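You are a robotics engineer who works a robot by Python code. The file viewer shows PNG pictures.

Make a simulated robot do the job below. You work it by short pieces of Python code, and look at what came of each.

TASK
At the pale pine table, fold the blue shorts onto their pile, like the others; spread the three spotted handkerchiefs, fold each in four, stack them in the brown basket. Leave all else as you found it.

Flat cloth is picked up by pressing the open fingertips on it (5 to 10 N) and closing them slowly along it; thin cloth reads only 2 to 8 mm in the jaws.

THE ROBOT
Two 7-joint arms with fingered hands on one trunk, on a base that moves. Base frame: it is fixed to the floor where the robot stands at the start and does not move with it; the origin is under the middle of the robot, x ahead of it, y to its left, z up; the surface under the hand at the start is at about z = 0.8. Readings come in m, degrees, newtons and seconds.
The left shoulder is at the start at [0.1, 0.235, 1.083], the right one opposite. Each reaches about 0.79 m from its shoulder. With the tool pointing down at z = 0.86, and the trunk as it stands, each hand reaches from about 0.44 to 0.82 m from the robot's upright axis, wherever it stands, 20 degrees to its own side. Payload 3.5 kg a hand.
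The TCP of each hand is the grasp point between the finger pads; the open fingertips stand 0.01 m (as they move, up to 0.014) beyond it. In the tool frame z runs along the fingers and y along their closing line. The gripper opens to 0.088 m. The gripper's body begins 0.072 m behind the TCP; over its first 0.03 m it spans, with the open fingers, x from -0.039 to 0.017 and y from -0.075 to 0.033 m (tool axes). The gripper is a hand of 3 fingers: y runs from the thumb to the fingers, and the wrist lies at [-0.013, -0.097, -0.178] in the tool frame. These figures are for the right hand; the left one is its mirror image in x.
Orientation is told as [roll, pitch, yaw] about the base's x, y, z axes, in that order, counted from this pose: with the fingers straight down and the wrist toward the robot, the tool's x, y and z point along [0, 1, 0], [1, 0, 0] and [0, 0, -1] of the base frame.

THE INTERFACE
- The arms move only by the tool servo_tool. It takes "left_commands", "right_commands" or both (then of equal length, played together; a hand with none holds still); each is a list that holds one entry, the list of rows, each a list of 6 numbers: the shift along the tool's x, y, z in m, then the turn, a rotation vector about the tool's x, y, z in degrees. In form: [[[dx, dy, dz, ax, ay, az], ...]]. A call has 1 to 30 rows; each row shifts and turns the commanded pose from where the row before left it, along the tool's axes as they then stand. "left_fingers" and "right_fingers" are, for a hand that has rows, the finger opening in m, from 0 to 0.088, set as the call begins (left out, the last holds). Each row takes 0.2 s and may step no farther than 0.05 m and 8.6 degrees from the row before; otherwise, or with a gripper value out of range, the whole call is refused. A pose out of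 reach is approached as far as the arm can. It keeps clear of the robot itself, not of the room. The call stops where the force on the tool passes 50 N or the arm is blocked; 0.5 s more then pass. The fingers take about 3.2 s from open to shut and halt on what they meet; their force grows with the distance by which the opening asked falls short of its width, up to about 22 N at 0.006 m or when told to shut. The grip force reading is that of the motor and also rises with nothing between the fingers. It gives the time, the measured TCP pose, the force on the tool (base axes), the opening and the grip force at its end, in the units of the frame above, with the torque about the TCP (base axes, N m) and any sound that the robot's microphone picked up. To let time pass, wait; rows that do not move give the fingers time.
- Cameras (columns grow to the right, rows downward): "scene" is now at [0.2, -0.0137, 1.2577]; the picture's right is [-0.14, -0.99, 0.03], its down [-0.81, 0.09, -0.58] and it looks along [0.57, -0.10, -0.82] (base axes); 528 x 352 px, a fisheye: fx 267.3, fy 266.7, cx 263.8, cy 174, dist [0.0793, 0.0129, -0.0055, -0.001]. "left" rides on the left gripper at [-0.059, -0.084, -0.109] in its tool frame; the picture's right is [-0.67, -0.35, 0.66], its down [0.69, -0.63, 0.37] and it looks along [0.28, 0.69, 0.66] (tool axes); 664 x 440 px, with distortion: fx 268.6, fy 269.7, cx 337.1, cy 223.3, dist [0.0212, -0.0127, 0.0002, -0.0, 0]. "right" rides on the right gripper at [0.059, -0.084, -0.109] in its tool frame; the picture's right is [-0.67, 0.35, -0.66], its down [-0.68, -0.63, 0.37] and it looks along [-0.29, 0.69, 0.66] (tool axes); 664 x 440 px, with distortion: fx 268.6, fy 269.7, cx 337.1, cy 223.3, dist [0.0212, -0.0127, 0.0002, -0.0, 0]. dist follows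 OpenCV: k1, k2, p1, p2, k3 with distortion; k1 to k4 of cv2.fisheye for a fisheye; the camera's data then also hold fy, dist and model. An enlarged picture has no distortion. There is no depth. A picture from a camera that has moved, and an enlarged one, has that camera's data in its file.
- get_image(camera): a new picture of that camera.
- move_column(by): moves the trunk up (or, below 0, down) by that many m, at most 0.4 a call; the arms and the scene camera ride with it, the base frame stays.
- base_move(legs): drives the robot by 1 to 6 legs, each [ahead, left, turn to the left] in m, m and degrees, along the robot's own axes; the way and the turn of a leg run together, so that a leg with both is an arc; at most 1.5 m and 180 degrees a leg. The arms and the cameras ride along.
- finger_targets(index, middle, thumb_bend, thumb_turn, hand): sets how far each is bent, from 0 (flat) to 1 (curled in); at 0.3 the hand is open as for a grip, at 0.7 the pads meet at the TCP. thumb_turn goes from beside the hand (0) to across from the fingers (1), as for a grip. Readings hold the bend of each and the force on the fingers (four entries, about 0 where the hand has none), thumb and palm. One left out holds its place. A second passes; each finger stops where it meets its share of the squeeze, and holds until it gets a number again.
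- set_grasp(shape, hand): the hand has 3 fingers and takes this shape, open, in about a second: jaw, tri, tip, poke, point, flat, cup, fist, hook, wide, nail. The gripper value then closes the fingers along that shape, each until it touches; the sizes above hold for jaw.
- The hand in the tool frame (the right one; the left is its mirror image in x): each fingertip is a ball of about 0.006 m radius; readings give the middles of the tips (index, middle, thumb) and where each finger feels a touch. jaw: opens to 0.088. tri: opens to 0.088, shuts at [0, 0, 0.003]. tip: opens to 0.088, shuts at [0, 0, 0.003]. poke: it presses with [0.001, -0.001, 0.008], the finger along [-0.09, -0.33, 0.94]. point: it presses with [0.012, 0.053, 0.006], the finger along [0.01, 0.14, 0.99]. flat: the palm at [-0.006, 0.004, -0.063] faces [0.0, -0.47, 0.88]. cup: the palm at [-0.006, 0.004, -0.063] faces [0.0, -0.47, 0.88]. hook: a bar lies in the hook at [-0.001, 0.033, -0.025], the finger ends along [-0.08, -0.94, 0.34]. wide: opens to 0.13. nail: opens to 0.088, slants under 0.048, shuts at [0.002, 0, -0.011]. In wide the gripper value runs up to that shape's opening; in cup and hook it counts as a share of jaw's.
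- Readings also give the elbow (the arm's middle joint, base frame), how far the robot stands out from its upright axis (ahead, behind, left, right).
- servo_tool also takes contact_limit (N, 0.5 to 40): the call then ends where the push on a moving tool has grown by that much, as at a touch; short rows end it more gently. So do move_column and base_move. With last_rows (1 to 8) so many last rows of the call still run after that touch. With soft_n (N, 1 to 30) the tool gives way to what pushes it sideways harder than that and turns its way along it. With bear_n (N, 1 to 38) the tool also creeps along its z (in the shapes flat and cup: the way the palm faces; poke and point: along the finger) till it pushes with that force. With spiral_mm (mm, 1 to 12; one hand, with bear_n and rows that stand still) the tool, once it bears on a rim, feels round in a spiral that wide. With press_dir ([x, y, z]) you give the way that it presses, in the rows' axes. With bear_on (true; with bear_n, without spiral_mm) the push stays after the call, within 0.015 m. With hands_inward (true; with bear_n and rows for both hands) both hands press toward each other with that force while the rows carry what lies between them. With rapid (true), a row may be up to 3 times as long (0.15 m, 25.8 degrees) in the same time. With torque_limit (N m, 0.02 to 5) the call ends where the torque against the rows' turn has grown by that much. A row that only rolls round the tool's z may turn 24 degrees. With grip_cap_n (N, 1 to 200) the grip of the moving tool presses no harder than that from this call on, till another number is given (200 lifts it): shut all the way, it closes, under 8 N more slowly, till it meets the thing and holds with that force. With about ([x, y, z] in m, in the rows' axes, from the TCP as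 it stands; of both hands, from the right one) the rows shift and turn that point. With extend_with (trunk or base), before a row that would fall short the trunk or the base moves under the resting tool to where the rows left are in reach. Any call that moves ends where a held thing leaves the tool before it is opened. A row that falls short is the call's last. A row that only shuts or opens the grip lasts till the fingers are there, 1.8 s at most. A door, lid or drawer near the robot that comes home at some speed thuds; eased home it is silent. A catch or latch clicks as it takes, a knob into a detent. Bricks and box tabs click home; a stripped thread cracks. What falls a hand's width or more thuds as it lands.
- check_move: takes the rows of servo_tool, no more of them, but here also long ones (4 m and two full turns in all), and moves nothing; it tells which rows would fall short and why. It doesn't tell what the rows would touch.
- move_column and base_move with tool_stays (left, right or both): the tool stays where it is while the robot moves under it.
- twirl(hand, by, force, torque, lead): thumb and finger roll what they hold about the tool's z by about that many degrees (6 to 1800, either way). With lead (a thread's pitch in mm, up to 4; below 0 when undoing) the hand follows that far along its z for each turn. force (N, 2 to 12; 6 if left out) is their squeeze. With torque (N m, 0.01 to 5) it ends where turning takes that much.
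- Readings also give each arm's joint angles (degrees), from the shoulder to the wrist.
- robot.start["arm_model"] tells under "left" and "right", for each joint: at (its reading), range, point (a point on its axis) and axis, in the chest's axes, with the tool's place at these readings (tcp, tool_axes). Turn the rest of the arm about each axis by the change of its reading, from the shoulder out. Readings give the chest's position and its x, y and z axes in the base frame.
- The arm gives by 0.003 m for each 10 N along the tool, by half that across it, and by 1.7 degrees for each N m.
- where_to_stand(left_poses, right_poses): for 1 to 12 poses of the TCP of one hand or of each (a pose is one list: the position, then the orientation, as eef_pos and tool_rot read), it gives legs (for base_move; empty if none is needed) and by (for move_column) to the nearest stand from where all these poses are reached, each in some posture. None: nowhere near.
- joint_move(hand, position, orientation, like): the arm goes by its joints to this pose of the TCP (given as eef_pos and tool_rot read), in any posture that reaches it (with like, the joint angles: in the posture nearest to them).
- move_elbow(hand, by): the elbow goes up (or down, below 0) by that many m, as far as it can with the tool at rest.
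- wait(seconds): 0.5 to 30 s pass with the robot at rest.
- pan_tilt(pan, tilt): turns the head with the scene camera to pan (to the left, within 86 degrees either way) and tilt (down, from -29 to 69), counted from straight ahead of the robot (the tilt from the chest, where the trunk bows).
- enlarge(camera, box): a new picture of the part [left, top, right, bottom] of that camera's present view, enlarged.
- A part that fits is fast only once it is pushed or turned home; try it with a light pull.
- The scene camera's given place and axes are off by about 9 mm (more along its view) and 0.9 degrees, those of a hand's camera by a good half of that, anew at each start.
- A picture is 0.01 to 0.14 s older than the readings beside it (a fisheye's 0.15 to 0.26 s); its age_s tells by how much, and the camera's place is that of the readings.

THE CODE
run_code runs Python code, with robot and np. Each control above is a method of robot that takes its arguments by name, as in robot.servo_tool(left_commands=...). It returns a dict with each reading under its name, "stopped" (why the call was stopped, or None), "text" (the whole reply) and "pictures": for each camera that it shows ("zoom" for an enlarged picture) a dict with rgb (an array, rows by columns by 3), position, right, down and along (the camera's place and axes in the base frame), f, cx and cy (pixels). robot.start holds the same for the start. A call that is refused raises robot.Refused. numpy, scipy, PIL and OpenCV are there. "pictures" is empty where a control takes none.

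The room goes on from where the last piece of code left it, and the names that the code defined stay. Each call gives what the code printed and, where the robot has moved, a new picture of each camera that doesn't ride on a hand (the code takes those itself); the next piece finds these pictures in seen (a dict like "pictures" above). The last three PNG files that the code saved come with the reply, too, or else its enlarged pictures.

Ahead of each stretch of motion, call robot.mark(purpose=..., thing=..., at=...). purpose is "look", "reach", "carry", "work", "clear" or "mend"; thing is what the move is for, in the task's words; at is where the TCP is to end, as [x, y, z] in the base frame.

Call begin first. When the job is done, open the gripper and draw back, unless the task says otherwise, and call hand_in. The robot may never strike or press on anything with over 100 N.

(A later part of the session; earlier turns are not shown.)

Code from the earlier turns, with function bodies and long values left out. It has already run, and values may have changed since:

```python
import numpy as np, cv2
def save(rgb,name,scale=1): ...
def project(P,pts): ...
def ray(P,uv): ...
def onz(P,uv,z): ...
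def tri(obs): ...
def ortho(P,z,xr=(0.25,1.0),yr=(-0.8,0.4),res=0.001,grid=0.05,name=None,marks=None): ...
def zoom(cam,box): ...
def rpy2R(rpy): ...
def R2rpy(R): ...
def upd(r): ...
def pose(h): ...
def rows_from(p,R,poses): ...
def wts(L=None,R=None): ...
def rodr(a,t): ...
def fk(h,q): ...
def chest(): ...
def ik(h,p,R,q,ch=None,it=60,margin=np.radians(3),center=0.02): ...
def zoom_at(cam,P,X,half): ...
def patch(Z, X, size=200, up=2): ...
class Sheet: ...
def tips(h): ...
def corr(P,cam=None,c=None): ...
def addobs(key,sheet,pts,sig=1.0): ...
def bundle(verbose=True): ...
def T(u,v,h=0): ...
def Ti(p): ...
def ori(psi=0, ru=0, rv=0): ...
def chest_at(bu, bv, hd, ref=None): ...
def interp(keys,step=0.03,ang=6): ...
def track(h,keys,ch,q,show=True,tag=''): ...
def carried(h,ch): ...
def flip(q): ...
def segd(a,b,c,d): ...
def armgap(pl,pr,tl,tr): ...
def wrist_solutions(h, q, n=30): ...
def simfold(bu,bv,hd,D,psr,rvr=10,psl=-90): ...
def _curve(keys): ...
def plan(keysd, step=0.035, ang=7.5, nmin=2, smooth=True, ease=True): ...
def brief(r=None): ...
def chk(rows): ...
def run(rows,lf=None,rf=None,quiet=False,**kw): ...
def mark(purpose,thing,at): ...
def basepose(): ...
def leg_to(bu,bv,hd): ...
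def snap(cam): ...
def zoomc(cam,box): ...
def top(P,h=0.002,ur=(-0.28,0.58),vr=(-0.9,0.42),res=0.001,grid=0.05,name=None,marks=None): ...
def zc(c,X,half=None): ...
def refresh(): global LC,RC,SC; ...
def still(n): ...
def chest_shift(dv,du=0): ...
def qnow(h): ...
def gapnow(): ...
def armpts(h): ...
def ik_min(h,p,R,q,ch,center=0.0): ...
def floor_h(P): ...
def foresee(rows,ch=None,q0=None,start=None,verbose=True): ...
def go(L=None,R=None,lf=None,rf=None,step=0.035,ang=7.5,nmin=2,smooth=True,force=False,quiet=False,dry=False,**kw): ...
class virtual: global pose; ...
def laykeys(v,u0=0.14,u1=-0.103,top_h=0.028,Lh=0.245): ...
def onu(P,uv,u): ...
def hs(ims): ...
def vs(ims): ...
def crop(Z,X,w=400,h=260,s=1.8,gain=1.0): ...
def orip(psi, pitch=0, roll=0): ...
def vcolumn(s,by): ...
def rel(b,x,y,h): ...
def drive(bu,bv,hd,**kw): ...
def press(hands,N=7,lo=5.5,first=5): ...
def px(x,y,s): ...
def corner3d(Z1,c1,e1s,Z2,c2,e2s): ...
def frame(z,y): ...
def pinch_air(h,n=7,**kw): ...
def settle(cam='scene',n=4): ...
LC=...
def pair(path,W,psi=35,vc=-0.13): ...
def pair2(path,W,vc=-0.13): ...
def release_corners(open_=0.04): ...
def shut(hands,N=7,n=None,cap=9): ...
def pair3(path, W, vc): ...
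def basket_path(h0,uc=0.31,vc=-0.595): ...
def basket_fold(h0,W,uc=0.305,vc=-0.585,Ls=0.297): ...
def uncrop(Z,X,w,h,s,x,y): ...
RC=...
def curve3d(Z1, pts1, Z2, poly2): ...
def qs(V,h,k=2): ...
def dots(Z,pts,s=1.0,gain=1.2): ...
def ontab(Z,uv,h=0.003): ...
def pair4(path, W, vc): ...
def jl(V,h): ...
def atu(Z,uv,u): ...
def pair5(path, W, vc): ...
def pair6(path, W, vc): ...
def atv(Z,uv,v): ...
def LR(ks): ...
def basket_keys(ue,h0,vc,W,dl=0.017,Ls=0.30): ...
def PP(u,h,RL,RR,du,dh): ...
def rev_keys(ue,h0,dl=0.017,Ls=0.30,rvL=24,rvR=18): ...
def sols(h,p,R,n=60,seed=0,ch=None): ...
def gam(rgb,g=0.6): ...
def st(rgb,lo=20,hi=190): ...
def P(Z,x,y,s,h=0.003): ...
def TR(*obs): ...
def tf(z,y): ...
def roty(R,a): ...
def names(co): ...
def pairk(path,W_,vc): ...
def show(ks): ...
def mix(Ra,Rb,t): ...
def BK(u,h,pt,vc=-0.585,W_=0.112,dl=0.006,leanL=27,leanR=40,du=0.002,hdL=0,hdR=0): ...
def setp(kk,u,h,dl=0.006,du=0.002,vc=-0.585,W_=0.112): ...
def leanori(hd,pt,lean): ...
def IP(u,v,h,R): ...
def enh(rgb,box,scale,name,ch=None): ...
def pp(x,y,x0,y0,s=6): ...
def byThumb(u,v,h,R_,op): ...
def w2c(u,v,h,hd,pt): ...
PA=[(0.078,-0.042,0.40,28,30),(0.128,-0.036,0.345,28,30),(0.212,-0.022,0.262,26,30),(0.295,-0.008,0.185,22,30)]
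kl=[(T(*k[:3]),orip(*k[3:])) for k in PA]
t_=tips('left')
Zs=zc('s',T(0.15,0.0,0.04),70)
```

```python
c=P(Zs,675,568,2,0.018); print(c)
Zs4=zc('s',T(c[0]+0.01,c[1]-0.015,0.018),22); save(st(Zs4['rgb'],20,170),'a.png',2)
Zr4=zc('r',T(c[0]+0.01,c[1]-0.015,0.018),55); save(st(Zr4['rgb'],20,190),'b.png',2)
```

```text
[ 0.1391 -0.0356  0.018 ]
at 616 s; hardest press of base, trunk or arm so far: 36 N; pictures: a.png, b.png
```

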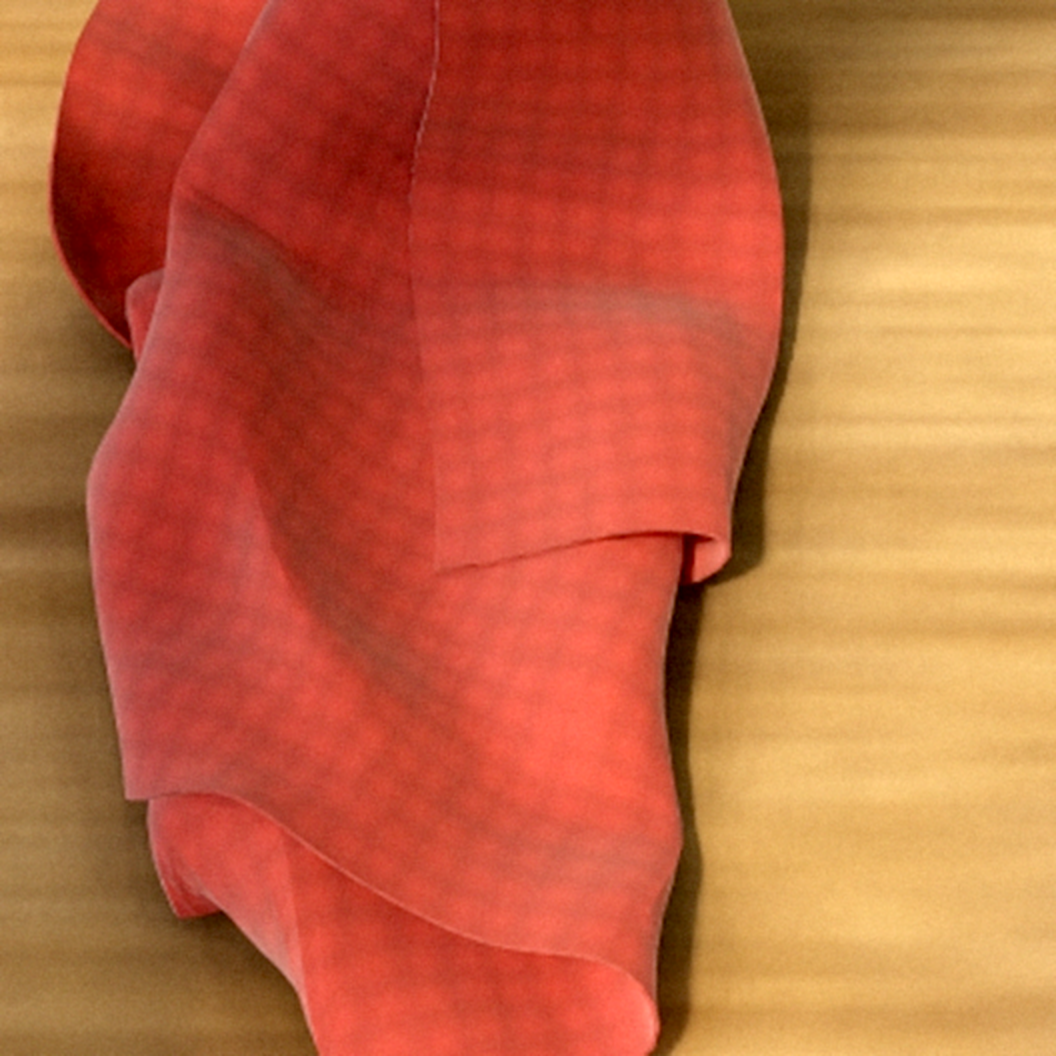

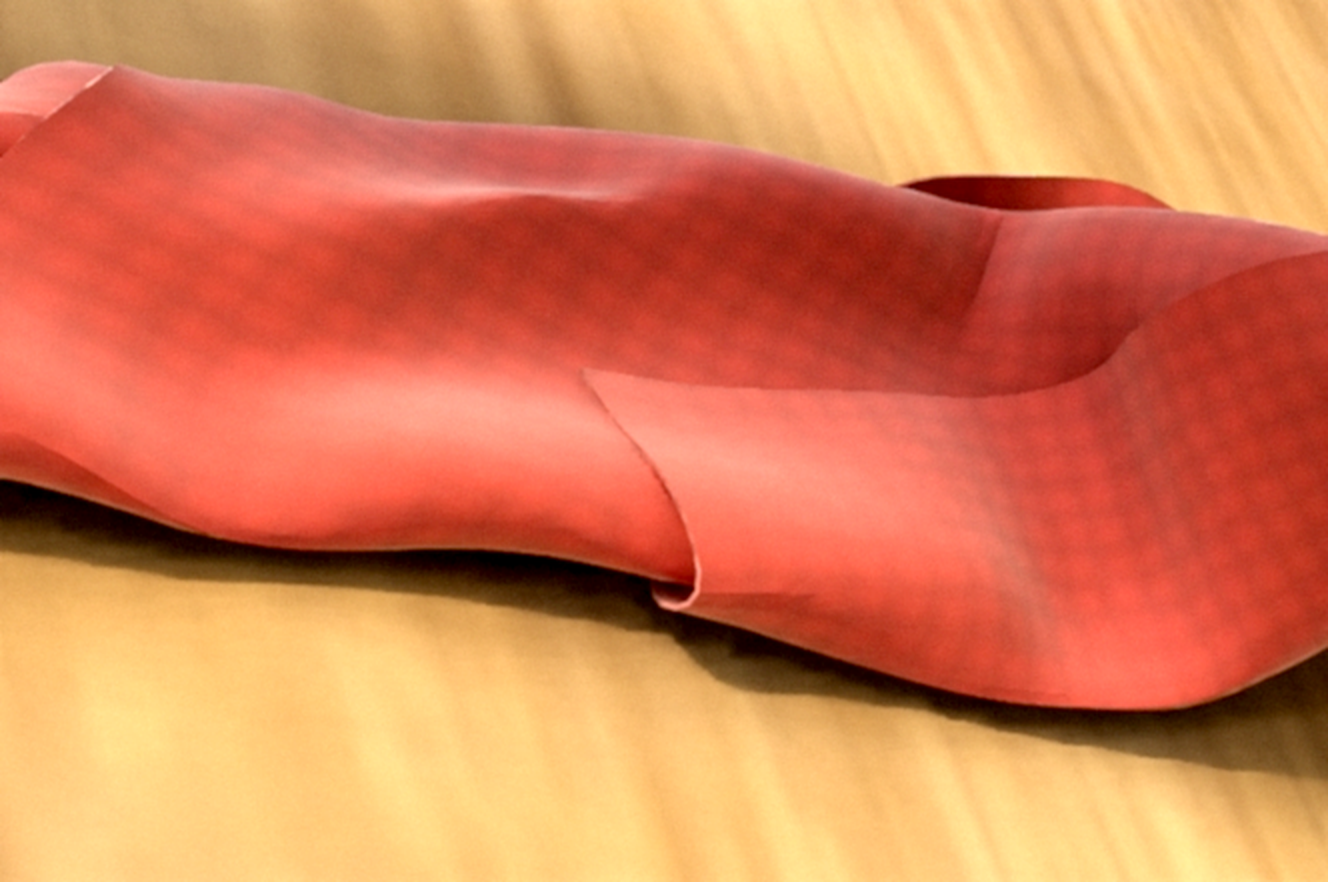

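```python
print('C2',TR((Zs4,px(436,572,2)),(Zr4,px(583,368,2))))
rD=[px(x,y,2) for x,y in [(583,368),(600,400),(630,437),(660,478),(682,520),(698,570),(697,595),(680,607),(655,595)]]
sD=[px(x,y,2) for x,y in [(490,561),(540,549),(600,537),(660,532),(710,536),(728,548),(712,574),(690,583)]]
print('edge D')
for o in curve3d(Zs4,sD,Zr4,rD): print(o)
rA=[px(x,y,2) for x,y in [(583,368),(700,385),(850,392),(1000,396),(1080,378),(1120,345),(1160,310),(1250,270)]]
sA=[px(x,y,2) for x,y in [(436,500),(428,420),(418,330),(410,240),(415,160),(430,80)]]
print('edge A')
for o in curve3d(Zs4,sA,Zr4,rA): print(o)
print('left corner of the middle fold',TR((Zs4,px(127,798,2)),(Zr4,px(112,66,2))))
for hd in (10,20,30):
    go(R=[(T(0.08,-0.085,0.06),orip(hd,32)),(T(0.15,-0.055,0.028),orip(hd,32))],dry=True)
```

```text
C2 (array([ 0.1423, -0.0348,  0.0148]), [[-0.4, -2.9], [-3.4, 1.0]])
edge D
(array([ 0.1693, -0.0373, -0.0152]), 0.2)
(array([ 0.1611, -0.0474, -0.0028]), 0.3)
(array([ 0.1528, -0.0587,  0.0096]), 0.2)
(array([ 0.1488, -0.0688,  0.0153]), 0.2)
(array([ 0.1475, -0.0767,  0.0158]), 0.1)
(array([ 0.1463, -0.0794,  0.0144]), 0.7)
(array([ 0.1432, -0.0771,  0.012 ]), 2.6)
(array([ 0.1458, -0.0731,  0.0068]), 5.6)
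edge A
(array([ 0.1547, -0.0335,  0.0159]), 0.8)
(array([ 0.1698, -0.0305,  0.0179]), 0.8)
(array([ 0.1874, -0.0269,  0.02  ]), 0.7)
(array([ 0.2045, -0.0238,  0.0235]), 0.4)
(array([ 0.2122, -0.0248,  0.0342]), 0.6)
(array([ 0.2112, -0.0293,  0.0529]), 0.4)
left corner of the middle fold (array([0.0984, 0.0044, 0.0153]), [[-0.0, -0.0], [-0.0, 0.0]])
foresee {'left': {'arm': 0.291, 'cam': 0.238, 'err': np.float64(0.0), 'q': [117, 32, -108, 60, 69, -73, 118], 'elb': [-0.09, 0.11, 0.36]}, 'right': {'arm': 0.127, 'cam': 0.076, 'err': np.float64(0.0), 'q': [96, 22, -96, 85, 32, -79, 130], 'elb': [-0.08, -0.35, 0.24]}} gap 0.085
16 rows: every row is in reach
foresee {'left': {'arm': 0.291, 'cam': 0.238, 'err': np.float64(0.0), 'q': [117, 32, -108, 60, 69, -73, 118], 'elb': [-0.09, 0.11, 0.36]}, 'right': {'arm': 0.127, 'cam': 0.076, 'err': np.float64(0.0), 'q': [94, 27, -94, 87, 23, -66, 122], 'elb': [-0.08, -0.38, 0.24]}} gap 0.087
16 rows: every row is in reach
foresee {'left': {'arm': 0.291, 'cam': 0.238, 'err': np.float64(0.0), 'q': [117, 32, -108, 60, 69, -73, 118], 'elb': [-0.09, 0.11, 0.36]}, 'right': {'arm': 0.127, 'cam': 0.076, 'err': np.float64(0.0), 'q': [91, 31, -92, 87, 15, -51, 113], 'elb': [-0.08, -0.41, 0.24]}} gap 0.089
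16 rows: every row is in reach
at 616 s; hardest press of base, trunk or arm so far: 36 N; pictures: scene
```

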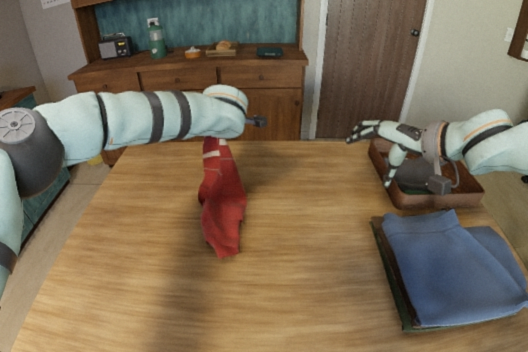

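```python
kr=[(T(0.085,-0.19,0.11),orip(28,29)),(T(0.10,-0.078,0.05),orip(20,32))]
mark('reach','red handkerchief',kr[-1][0])
go(R=kr,rf=0.03,step=0.028)
refresh()
print(np.round([Ti(t) for t in tips('right')],4))
Zr5=zc('r',T(0.148,-0.055,0.015),45); save(st(Zr5['rgb'],5,170),'a.png',2)
Zs5=zc('s',T(0.148,-0.055,0.015),20); save(st(Zs5['rgb'],10,170),'b.png',2)
```

```text
l uvh [ 0.296  -0.0061  0.1857] rpy [  0.2 -30.1  22.2] F [0.1, 0.4, 0.5] open 0.0 grip 9.0 ff [0.0, 0.0, 0.0, 0.0, 0.0, 0.0] q [ 117   33 -108   62   69  -74  119]
r uvh [ 0.1001 -0.0768  0.0491] rpy [ -0.2 -31.9  20. ] F [0.0, 0.1, 0.6] open 0.0316 grip 0.0 ff [0.0, 0.0, 0.0, 0.1, 0.1, 0.0] q [ 91  34 -89 105  27 -80 122]
t 619.1 base [0.0849, -0.1345, -7.1] chest [0.1332, -0.1406, 1.0768]
   right joints allow a turn about the tool's z of : [90.0, -130.0]
   hardest press of base, trunk or arm so far : 36 N
   stops so far : 2
[[ 0.1169 -0.0651  0.0576]
 [ 0.1221 -0.0799  0.0579]
 [ 0.0839 -0.0832  0.0358]]
at 619 s; hardest press of base, trunk or arm so far: 36 N; pictures: scene, a.png, b.png
```

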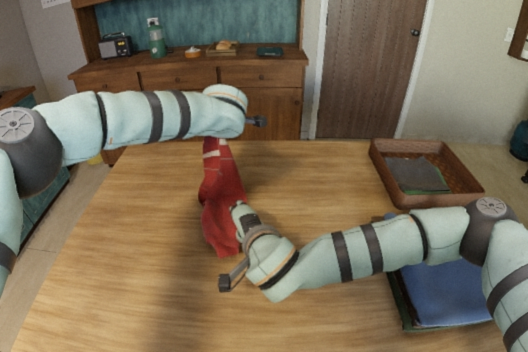

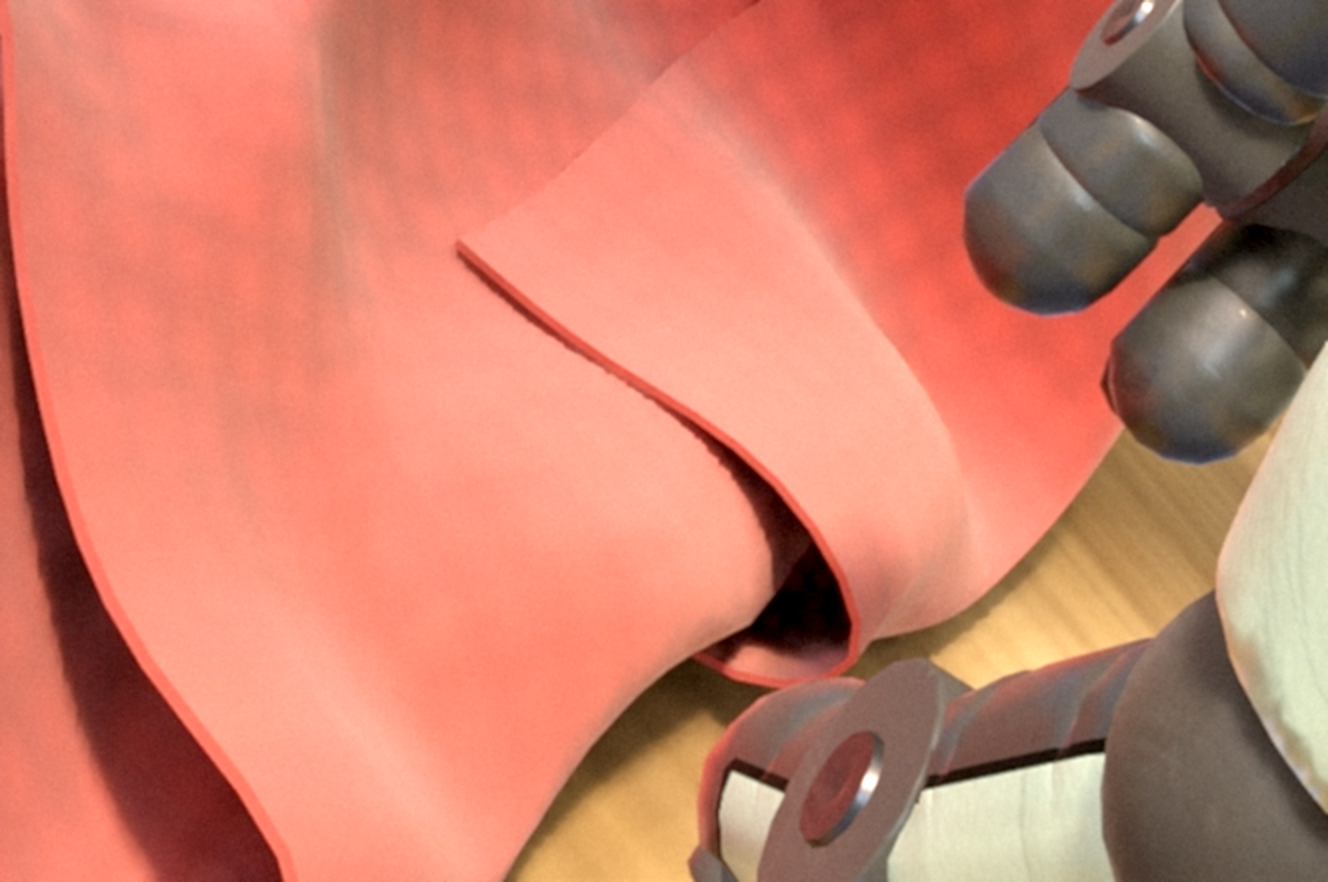

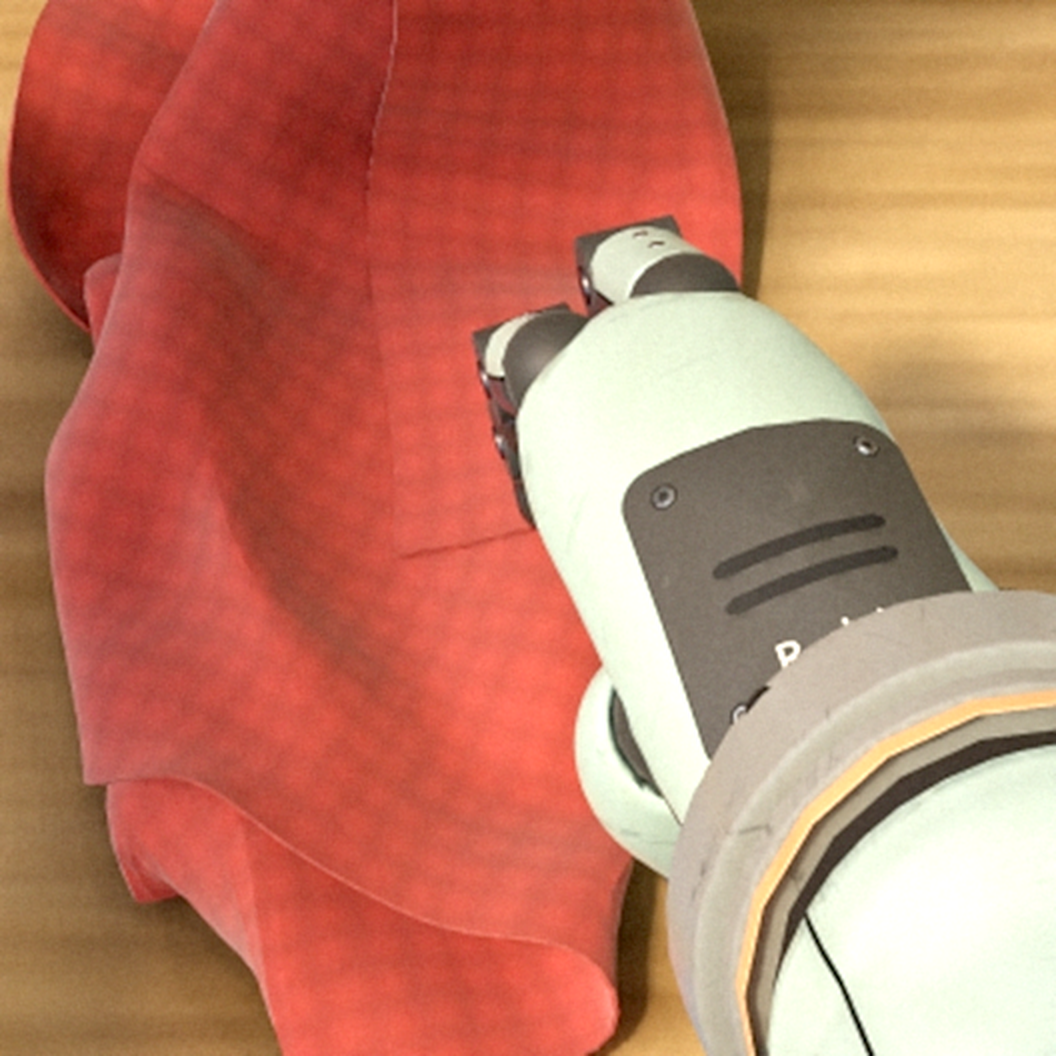

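```python
def byFing(u,v,h,R_,op): return (T(u,v,h)-R_@np.array([0,(op/2+0.006),0.003]),R_)
p,Rn=pose('right'); print(np.round((tips('right')-p)@Rn,4))
Rb=orip(52,9)
kr=[byFing(0.156,-0.047,0.04,Rb,0.0316),byFing(0.157,-0.046,0.015,Rb,0.0316),byFing(0.154,-0.073,0.0145,Rb,0.0316)]
pl=pose('left')[0]
kl=[(pl,orip(0,30)),(pl,orip(-8,30)),(pl,orip(-8,30))]
for k in kr: print(np.round(Ti(k[0]),4), 'thumb',np.round(Ti(k[0]+Rb@np.array([0,-0.0223,0.0026])),4))
go(L=kl,R=kr,dry=True,step=0.015)
go(R=kr,dry=True,step=0.015)
```

```text
[[ 0.0053  0.0212  0.0032]
 [-0.0104  0.0213  0.0029]
 [-0.0004 -0.0218  0.0021]]
[ 0.1425 -0.0643  0.0396] thumb [ 0.1291 -0.0814  0.0335]
[ 0.1435 -0.0633  0.0146] thumb [ 0.1301 -0.0804  0.0085]
[ 0.1405 -0.0903  0.0141] thumb [ 0.1271 -0.1074  0.008 ]
foresee {'left': {'arm': 0.291, 'cam': 0.238, 'err': np.float64(0.0), 'q': [116, 46, -109, 71, 50, -35, 97], 'elb': [-0.1, 0.19, 0.37]}, 'right': {'arm': 0.15, 'cam': 0.098, 'err': np.float64(0.0), 'q': [120, 25, -133, 76, 66, 4, 64], 'elb': [-0.09, -0.34, 0.36]}} gap 0.057
17 rows: every row is in reach
foresee {'left': {'arm': 0.291, 'cam': 0.238, 'err': np.float64(0.0), 'q': [117, 32, -108, 60, 69, -73, 118], 'elb': [-0.09, 0.11, 0.36]}, 'right': {'arm': 0.15, 'cam': 0.098, 'err': np.float64(0.0), 'q': [120, 25, -133, 76, 65, 4, 65], 'elb': [-0.09, -0.34, 0.36]}} gap 0.054
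19 rows: every row is in reach
at 619 s; hardest press of base, trunk or arm so far: 36 N; pictures: scene
```

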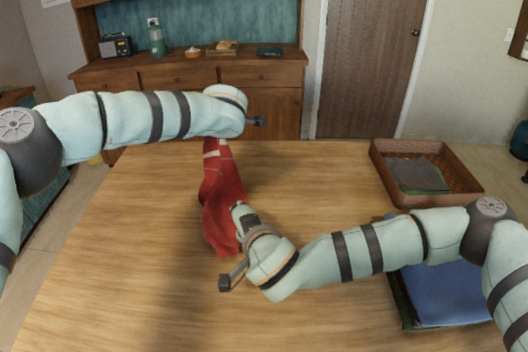

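```python
kr=[byFing(0.152,-0.050,0.036,orip(44,14),0.0316),byFing(0.157,-0.046,0.015,Rb,0.0316),byFing(0.154,-0.073,0.0145,Rb,0.0316)]
mark('work','red handkerchief',kr[-1][0])
go(R=kr[:2],step=0.015,quiet=True)
print(np.round([Ti(t) for t in tips('right')],4))
Zr6=zc('r',T(0.148,-0.06,0.015),70); save(st(Zr6['rgb'],5,170),'a.png',2)
go(R=kr[2:],step=0.008)
print(np.round([Ti(t) for t in tips('right')],4))
Zr7=zc('r',T(0.148,-0.07,0.015),70); save(st(Zr7['rgb'],5,170),'b.png',2)
Zs7=zc('s',T(0.148,-0.055,0.015),30); save(st(Zs7['rgb'],10,170),'c.png',2)
```

```text
[[ 0.152  -0.043   0.0149]
 [ 0.1645 -0.0526  0.0152]
 [ 0.1304 -0.0802  0.0091]]
l uvh [ 0.2959 -0.006   0.1857] rpy [  0.2 -30.1  22.2] F [-0.1, 0.4, 1.2] open 0.0 grip 9.0 ff [0.0, 0.0, 0.0, 0.0, 0.1, 0.1] q [ 117   33 -108   62   69  -74  119]
r uvh [ 0.1404 -0.091   0.0144] rpy [-0.  -8.9 51.9] F [0.4, 3.3, 1.7] open 0.0316 grip 0.1 ff [0.1, 0.0, 0.0, 0.0, 0.9, 0.0] q [ 120   27 -131   78   64    2   65]
t 623.0 base [0.0849, -0.1345, -7.1] chest [0.1333, -0.1405, 1.077]
   right_touch : [None, None, [0.0039, -0.024, 0.0094]]
   right joints allow a turn about the tool's z of : [130.0, -60.0]
   hardest press of base, trunk or arm so far : 36 N
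   stops so far : 2
[[ 0.1495 -0.0709  0.0145]
 [ 0.1619 -0.0806  0.0148]
 [ 0.1276 -0.1072  0.0089]]
at 623 s; hardest press of base, trunk or arm so far: 36 N; pictures: scene, a.png, b.png, c.png
```

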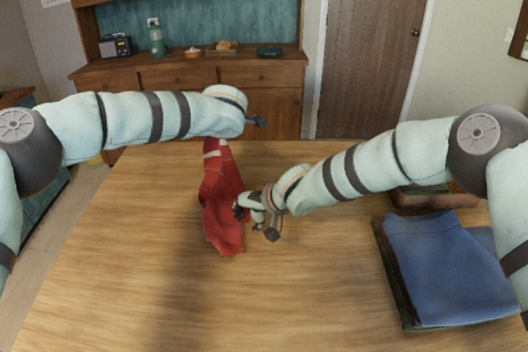

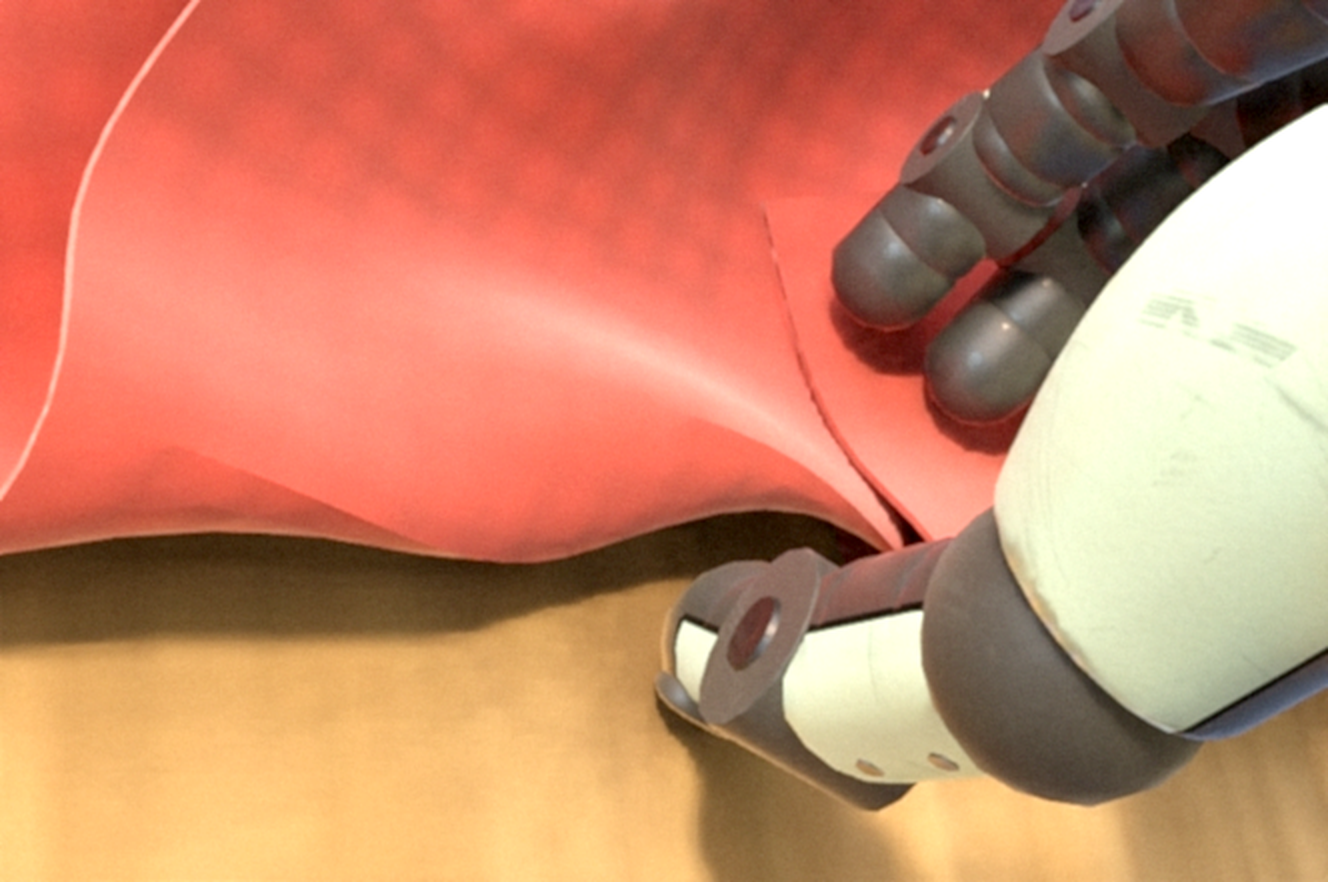

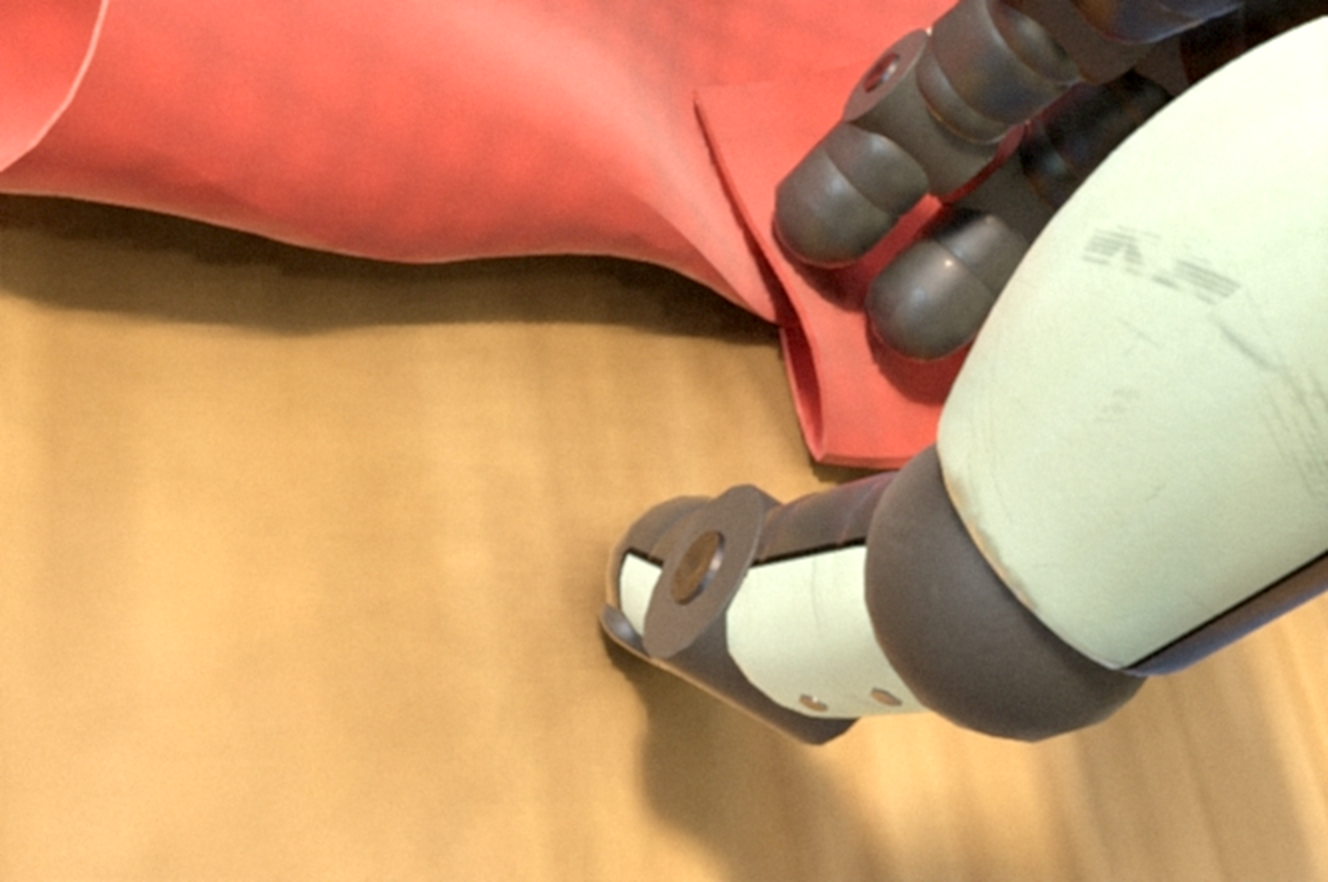

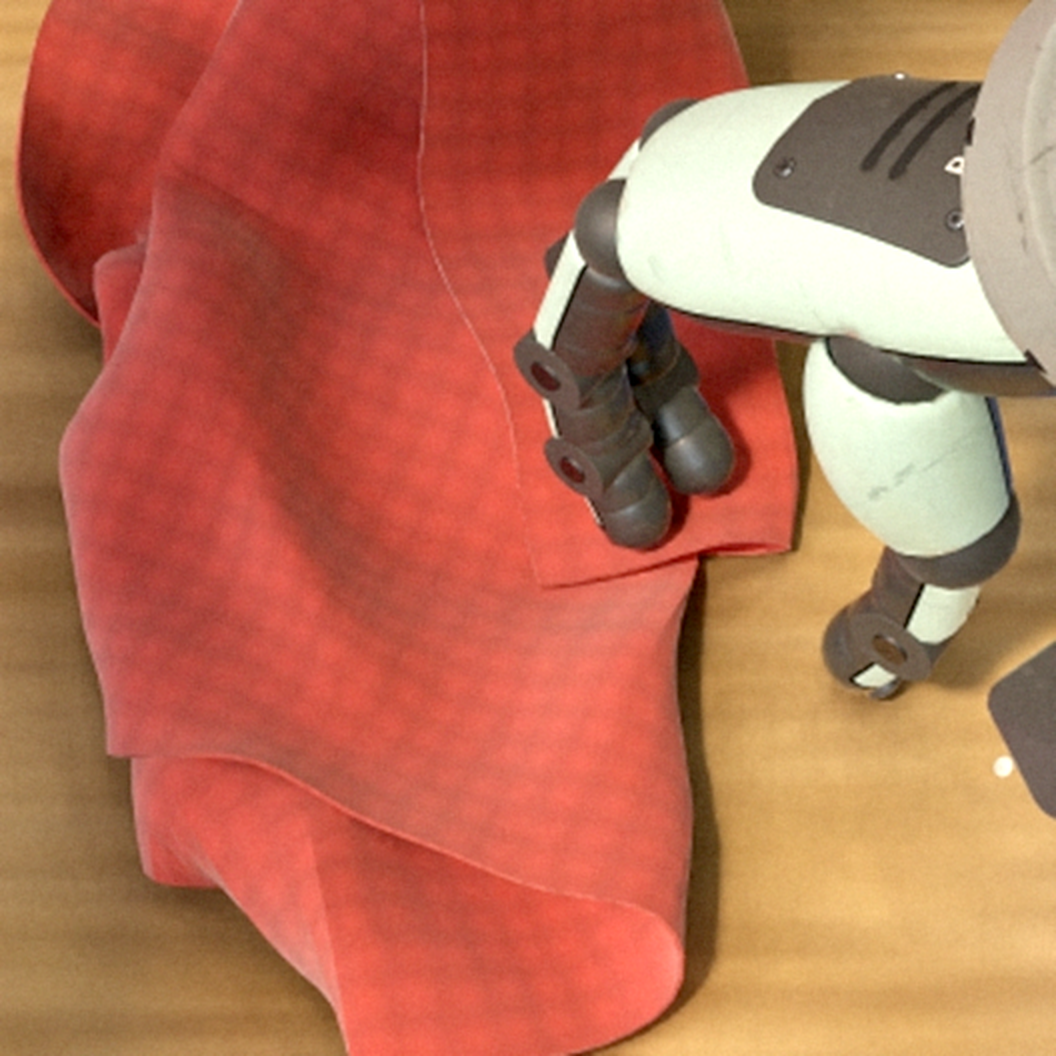

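```python
Rs=orip(18,32)
kr=[byThumb(0.1255,-0.102,0.0125,orip(42,19),0.0316),byThumb(0.121,-0.094,0.0115,Rs,0.0316)]
mark('reach','red handkerchief',kr[-1][0])
go(R=kr,step=0.015)
print(np.round([Ti(t) for t in tips('right')],4))
Zr8=zc('r',T(0.146,-0.08,0.012),50); save(st(Zr8['rgb'],5,170),'a.png',2)
Zs8=zc('s',T(0.148,-0.065,0.015),22); save(st(Zs8['rgb'],10,170),'b.png',2)
```

```text
l uvh [ 0.296  -0.0062  0.1856] rpy [  0.2 -30.   22.3] F [-0.4, 0.1, 0.7] open 0.0 grip 9.2 ff [0.0, 0.0, 0.0, 0.1, 0.0, 0.1] q [ 117   33 -108   62   69  -74  119]
r uvh [ 0.1382 -0.0878  0.026 ] rpy [  0.1 -32.   17.9] F [-0.2, 0.4, 0.5] open 0.0316 grip 0.0 ff [0.0, 0.1, 0.1, 0.0, 0.0, 0.0] q [ 78  32 -76  96  19 -72 107]
t 625.6 base [0.0849, -0.1345, -7.1] chest [0.1332, -0.1406, 1.077]
   right joints allow a turn about the tool's z of : [90.0, -140.0]
   hardest press of base, trunk or arm so far : 36 N
   stops so far : 2
[[ 0.1553 -0.0767  0.0345]
 [ 0.1601 -0.0916  0.0348]
 [ 0.1222 -0.0929  0.0129]]
at 626 s; hardest press of base, trunk or arm so far: 36 N; pictures: scene, a.png, b.png
```

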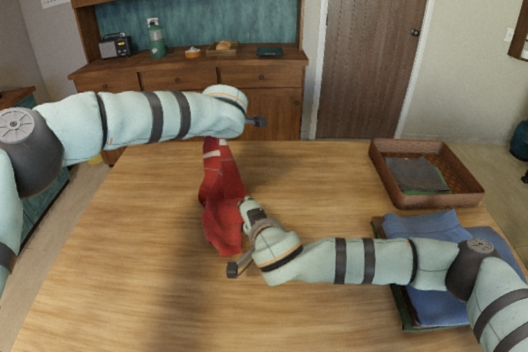

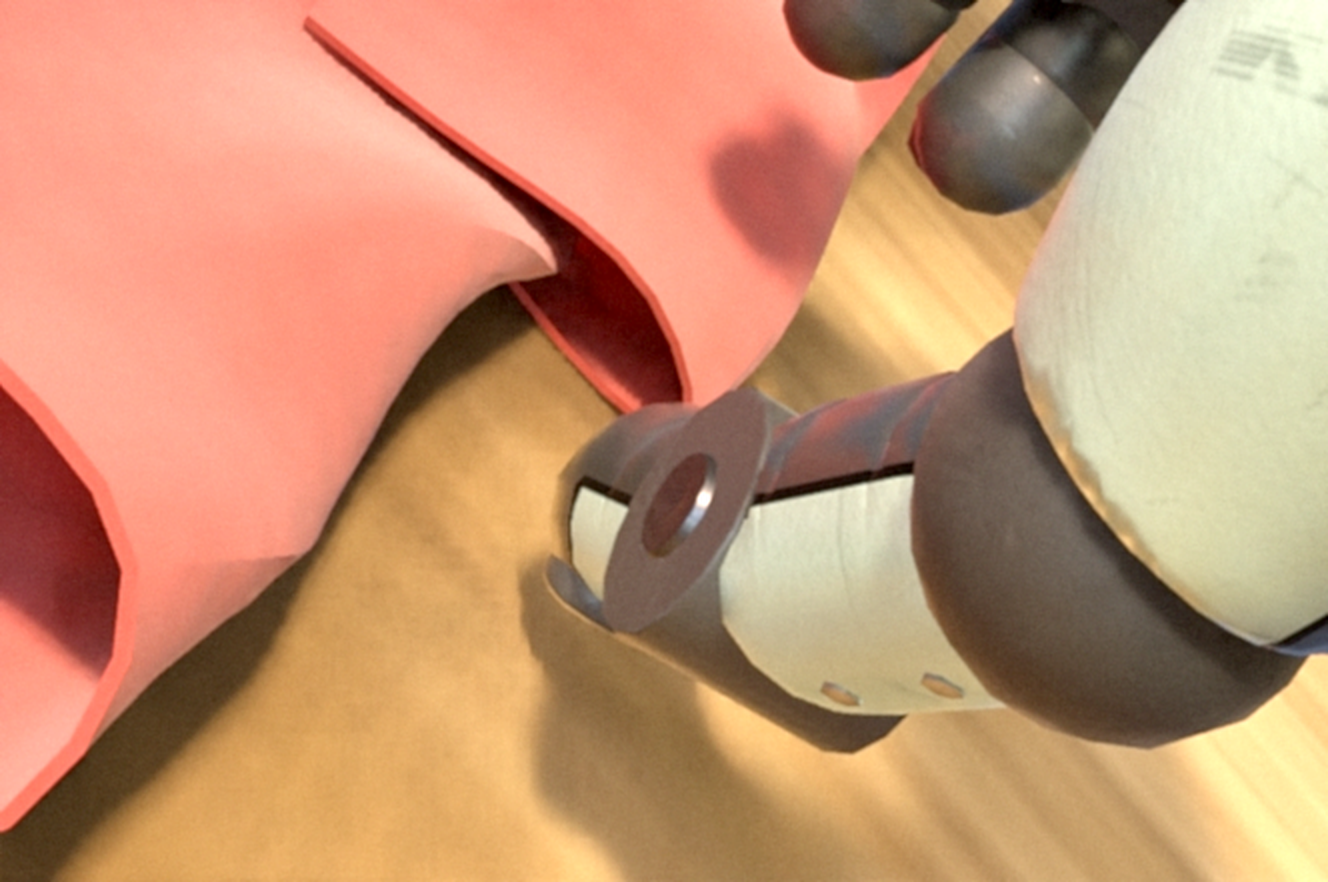

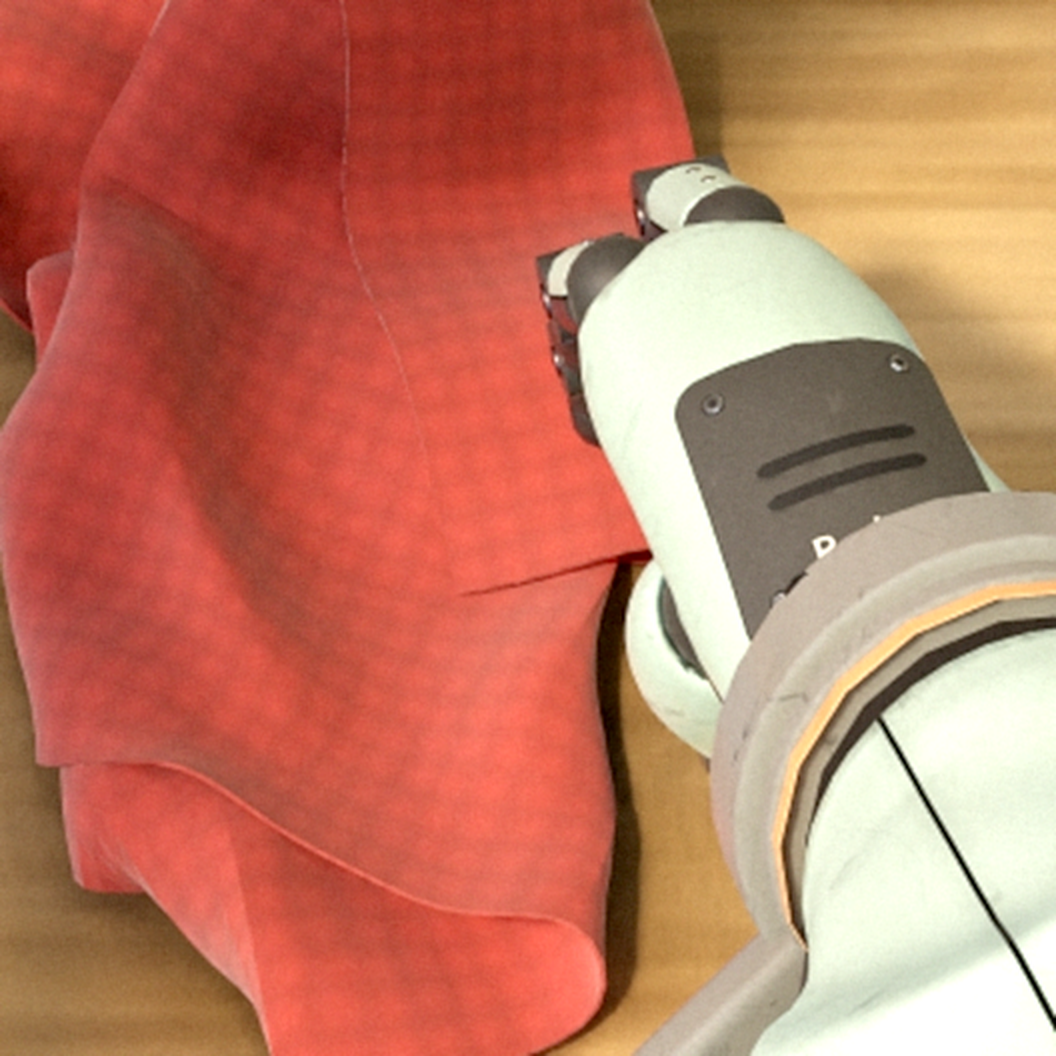

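```python
print('C2',TR((Zs8,px(460,596,2)),(Zr8,px(306,22,2))))
for x,y in [(515,290),(560,345),(620,405)]: print('bottom',P(Zr8,x,y,2,0.001))
# upper edge: assume it lies over the lower one
for x,y in [(400,98),(500,170),(570,218),(630,272),(670,335),(688,395)]:
    print('top',[np.round(atu(Zr8,px(x,y,2),u),4) for u in (0.142,0.146)])
for x,y in [(520,585),(570,570),(610,556),(645,551)]: print('scene',P(Zs8,x,y,2,0.011))
print('scene bottom',P(Zs8,630,562,2,0.001))
```

```text
C2 (array([ 0.1381, -0.0533,  0.0093]), [[-2.0, 0.2], [3.3, 3.4]])
bottom [ 0.1539 -0.0748  0.001 ]
bottom [ 0.1536 -0.08    0.001 ]
bottom [ 0.1547 -0.0862  0.001 ]
top [array([ 0.142 , -0.0601,  0.0091]), array([ 0.146 , -0.0596,  0.0073])]
top [array([ 0.142 , -0.0683,  0.0112]), array([ 0.146 , -0.068 ,  0.0095])]
top [array([ 0.142 , -0.0738,  0.0128]), array([ 0.146 , -0.0737,  0.0111])]
top [array([ 0.142 , -0.0792,  0.0135]), array([ 0.146 , -0.0792,  0.0119])]
top [array([ 0.142 , -0.0842,  0.0127]), array([ 0.146 , -0.0843,  0.0111])]
top [array([ 0.142 , -0.0881,  0.0109]), array([ 0.146 , -0.0883,  0.0092])]
scene [ 0.1389 -0.0632  0.011 ]
scene [ 0.1419 -0.0707  0.011 ]
scene [ 0.1447 -0.0766  0.011 ]
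scene [ 0.1457 -0.082   0.011 ]
scene bottom [ 0.1521 -0.0787  0.001 ]
at 626 s; hardest press of base, trunk or arm so far: 36 N; pictures: none, as the robot has not moved
```

```python
Rs=orip(14,32)
kr=[byThumb(0.134,-0.0865,0.0085,Rs,0.0316),byThumb(0.144,-0.0838,0.0085,Rs,0.0316),byThumb(0.151,-0.0825,0.0135,Rs,0.0316),byThumb(0.155,-0.081,0.02,Rs,0.0316)]
mark('reach','red handkerchief',kr[-1][0])
go(R=kr,step=0.006,nmin=1)
print(np.round([Ti(t) for t in tips('right')],4))
Zr9=zc('r',T(0.152,-0.078,0.018),55); save(st(Zr9['rgb'],5,170),'a.png',2)
Zs9=zc('s',T(0.148,-0.065,0.015),22); save(st(Zs9['rgb'],10,170),'b.png',2)
```

```text
l uvh [ 0.296  -0.0061  0.1856] rpy [  0.2 -30.   22.3] F [-0.5, 0.2, 0.8] open 0.0 grip 9.1 ff [0.0, 0.0, 0.0, 0.0, 0.0, 0.0] q [ 117   33 -108   62   69  -74  119]
r uvh [ 0.172  -0.0764  0.0341] rpy [  0.1 -32.3  14. ] F [-1.2, 0.0, -0.6] open 0.0316 grip 0.1 ff [0.0, 0.0, 0.0, 0.0, 0.0, 0.0] q [ 81  27 -75  86  21 -72 107]
t 628.1 base [0.0849, -0.1345, -7.1] chest [0.1333, -0.1405, 1.077]
   right joints allow a turn about the tool's z of : [90.0, -120.0]
   hardest press of base, trunk or arm so far : 36 N
   stops so far : 2
[[ 0.1898 -0.0665  0.0427]
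 [ 0.1935 -0.0818  0.043 ]
 [ 0.1558 -0.0803  0.0209]]
at 628 s; hardest press of base, trunk or arm so far: 36 N; pictures: scene, a.png, b.png
```

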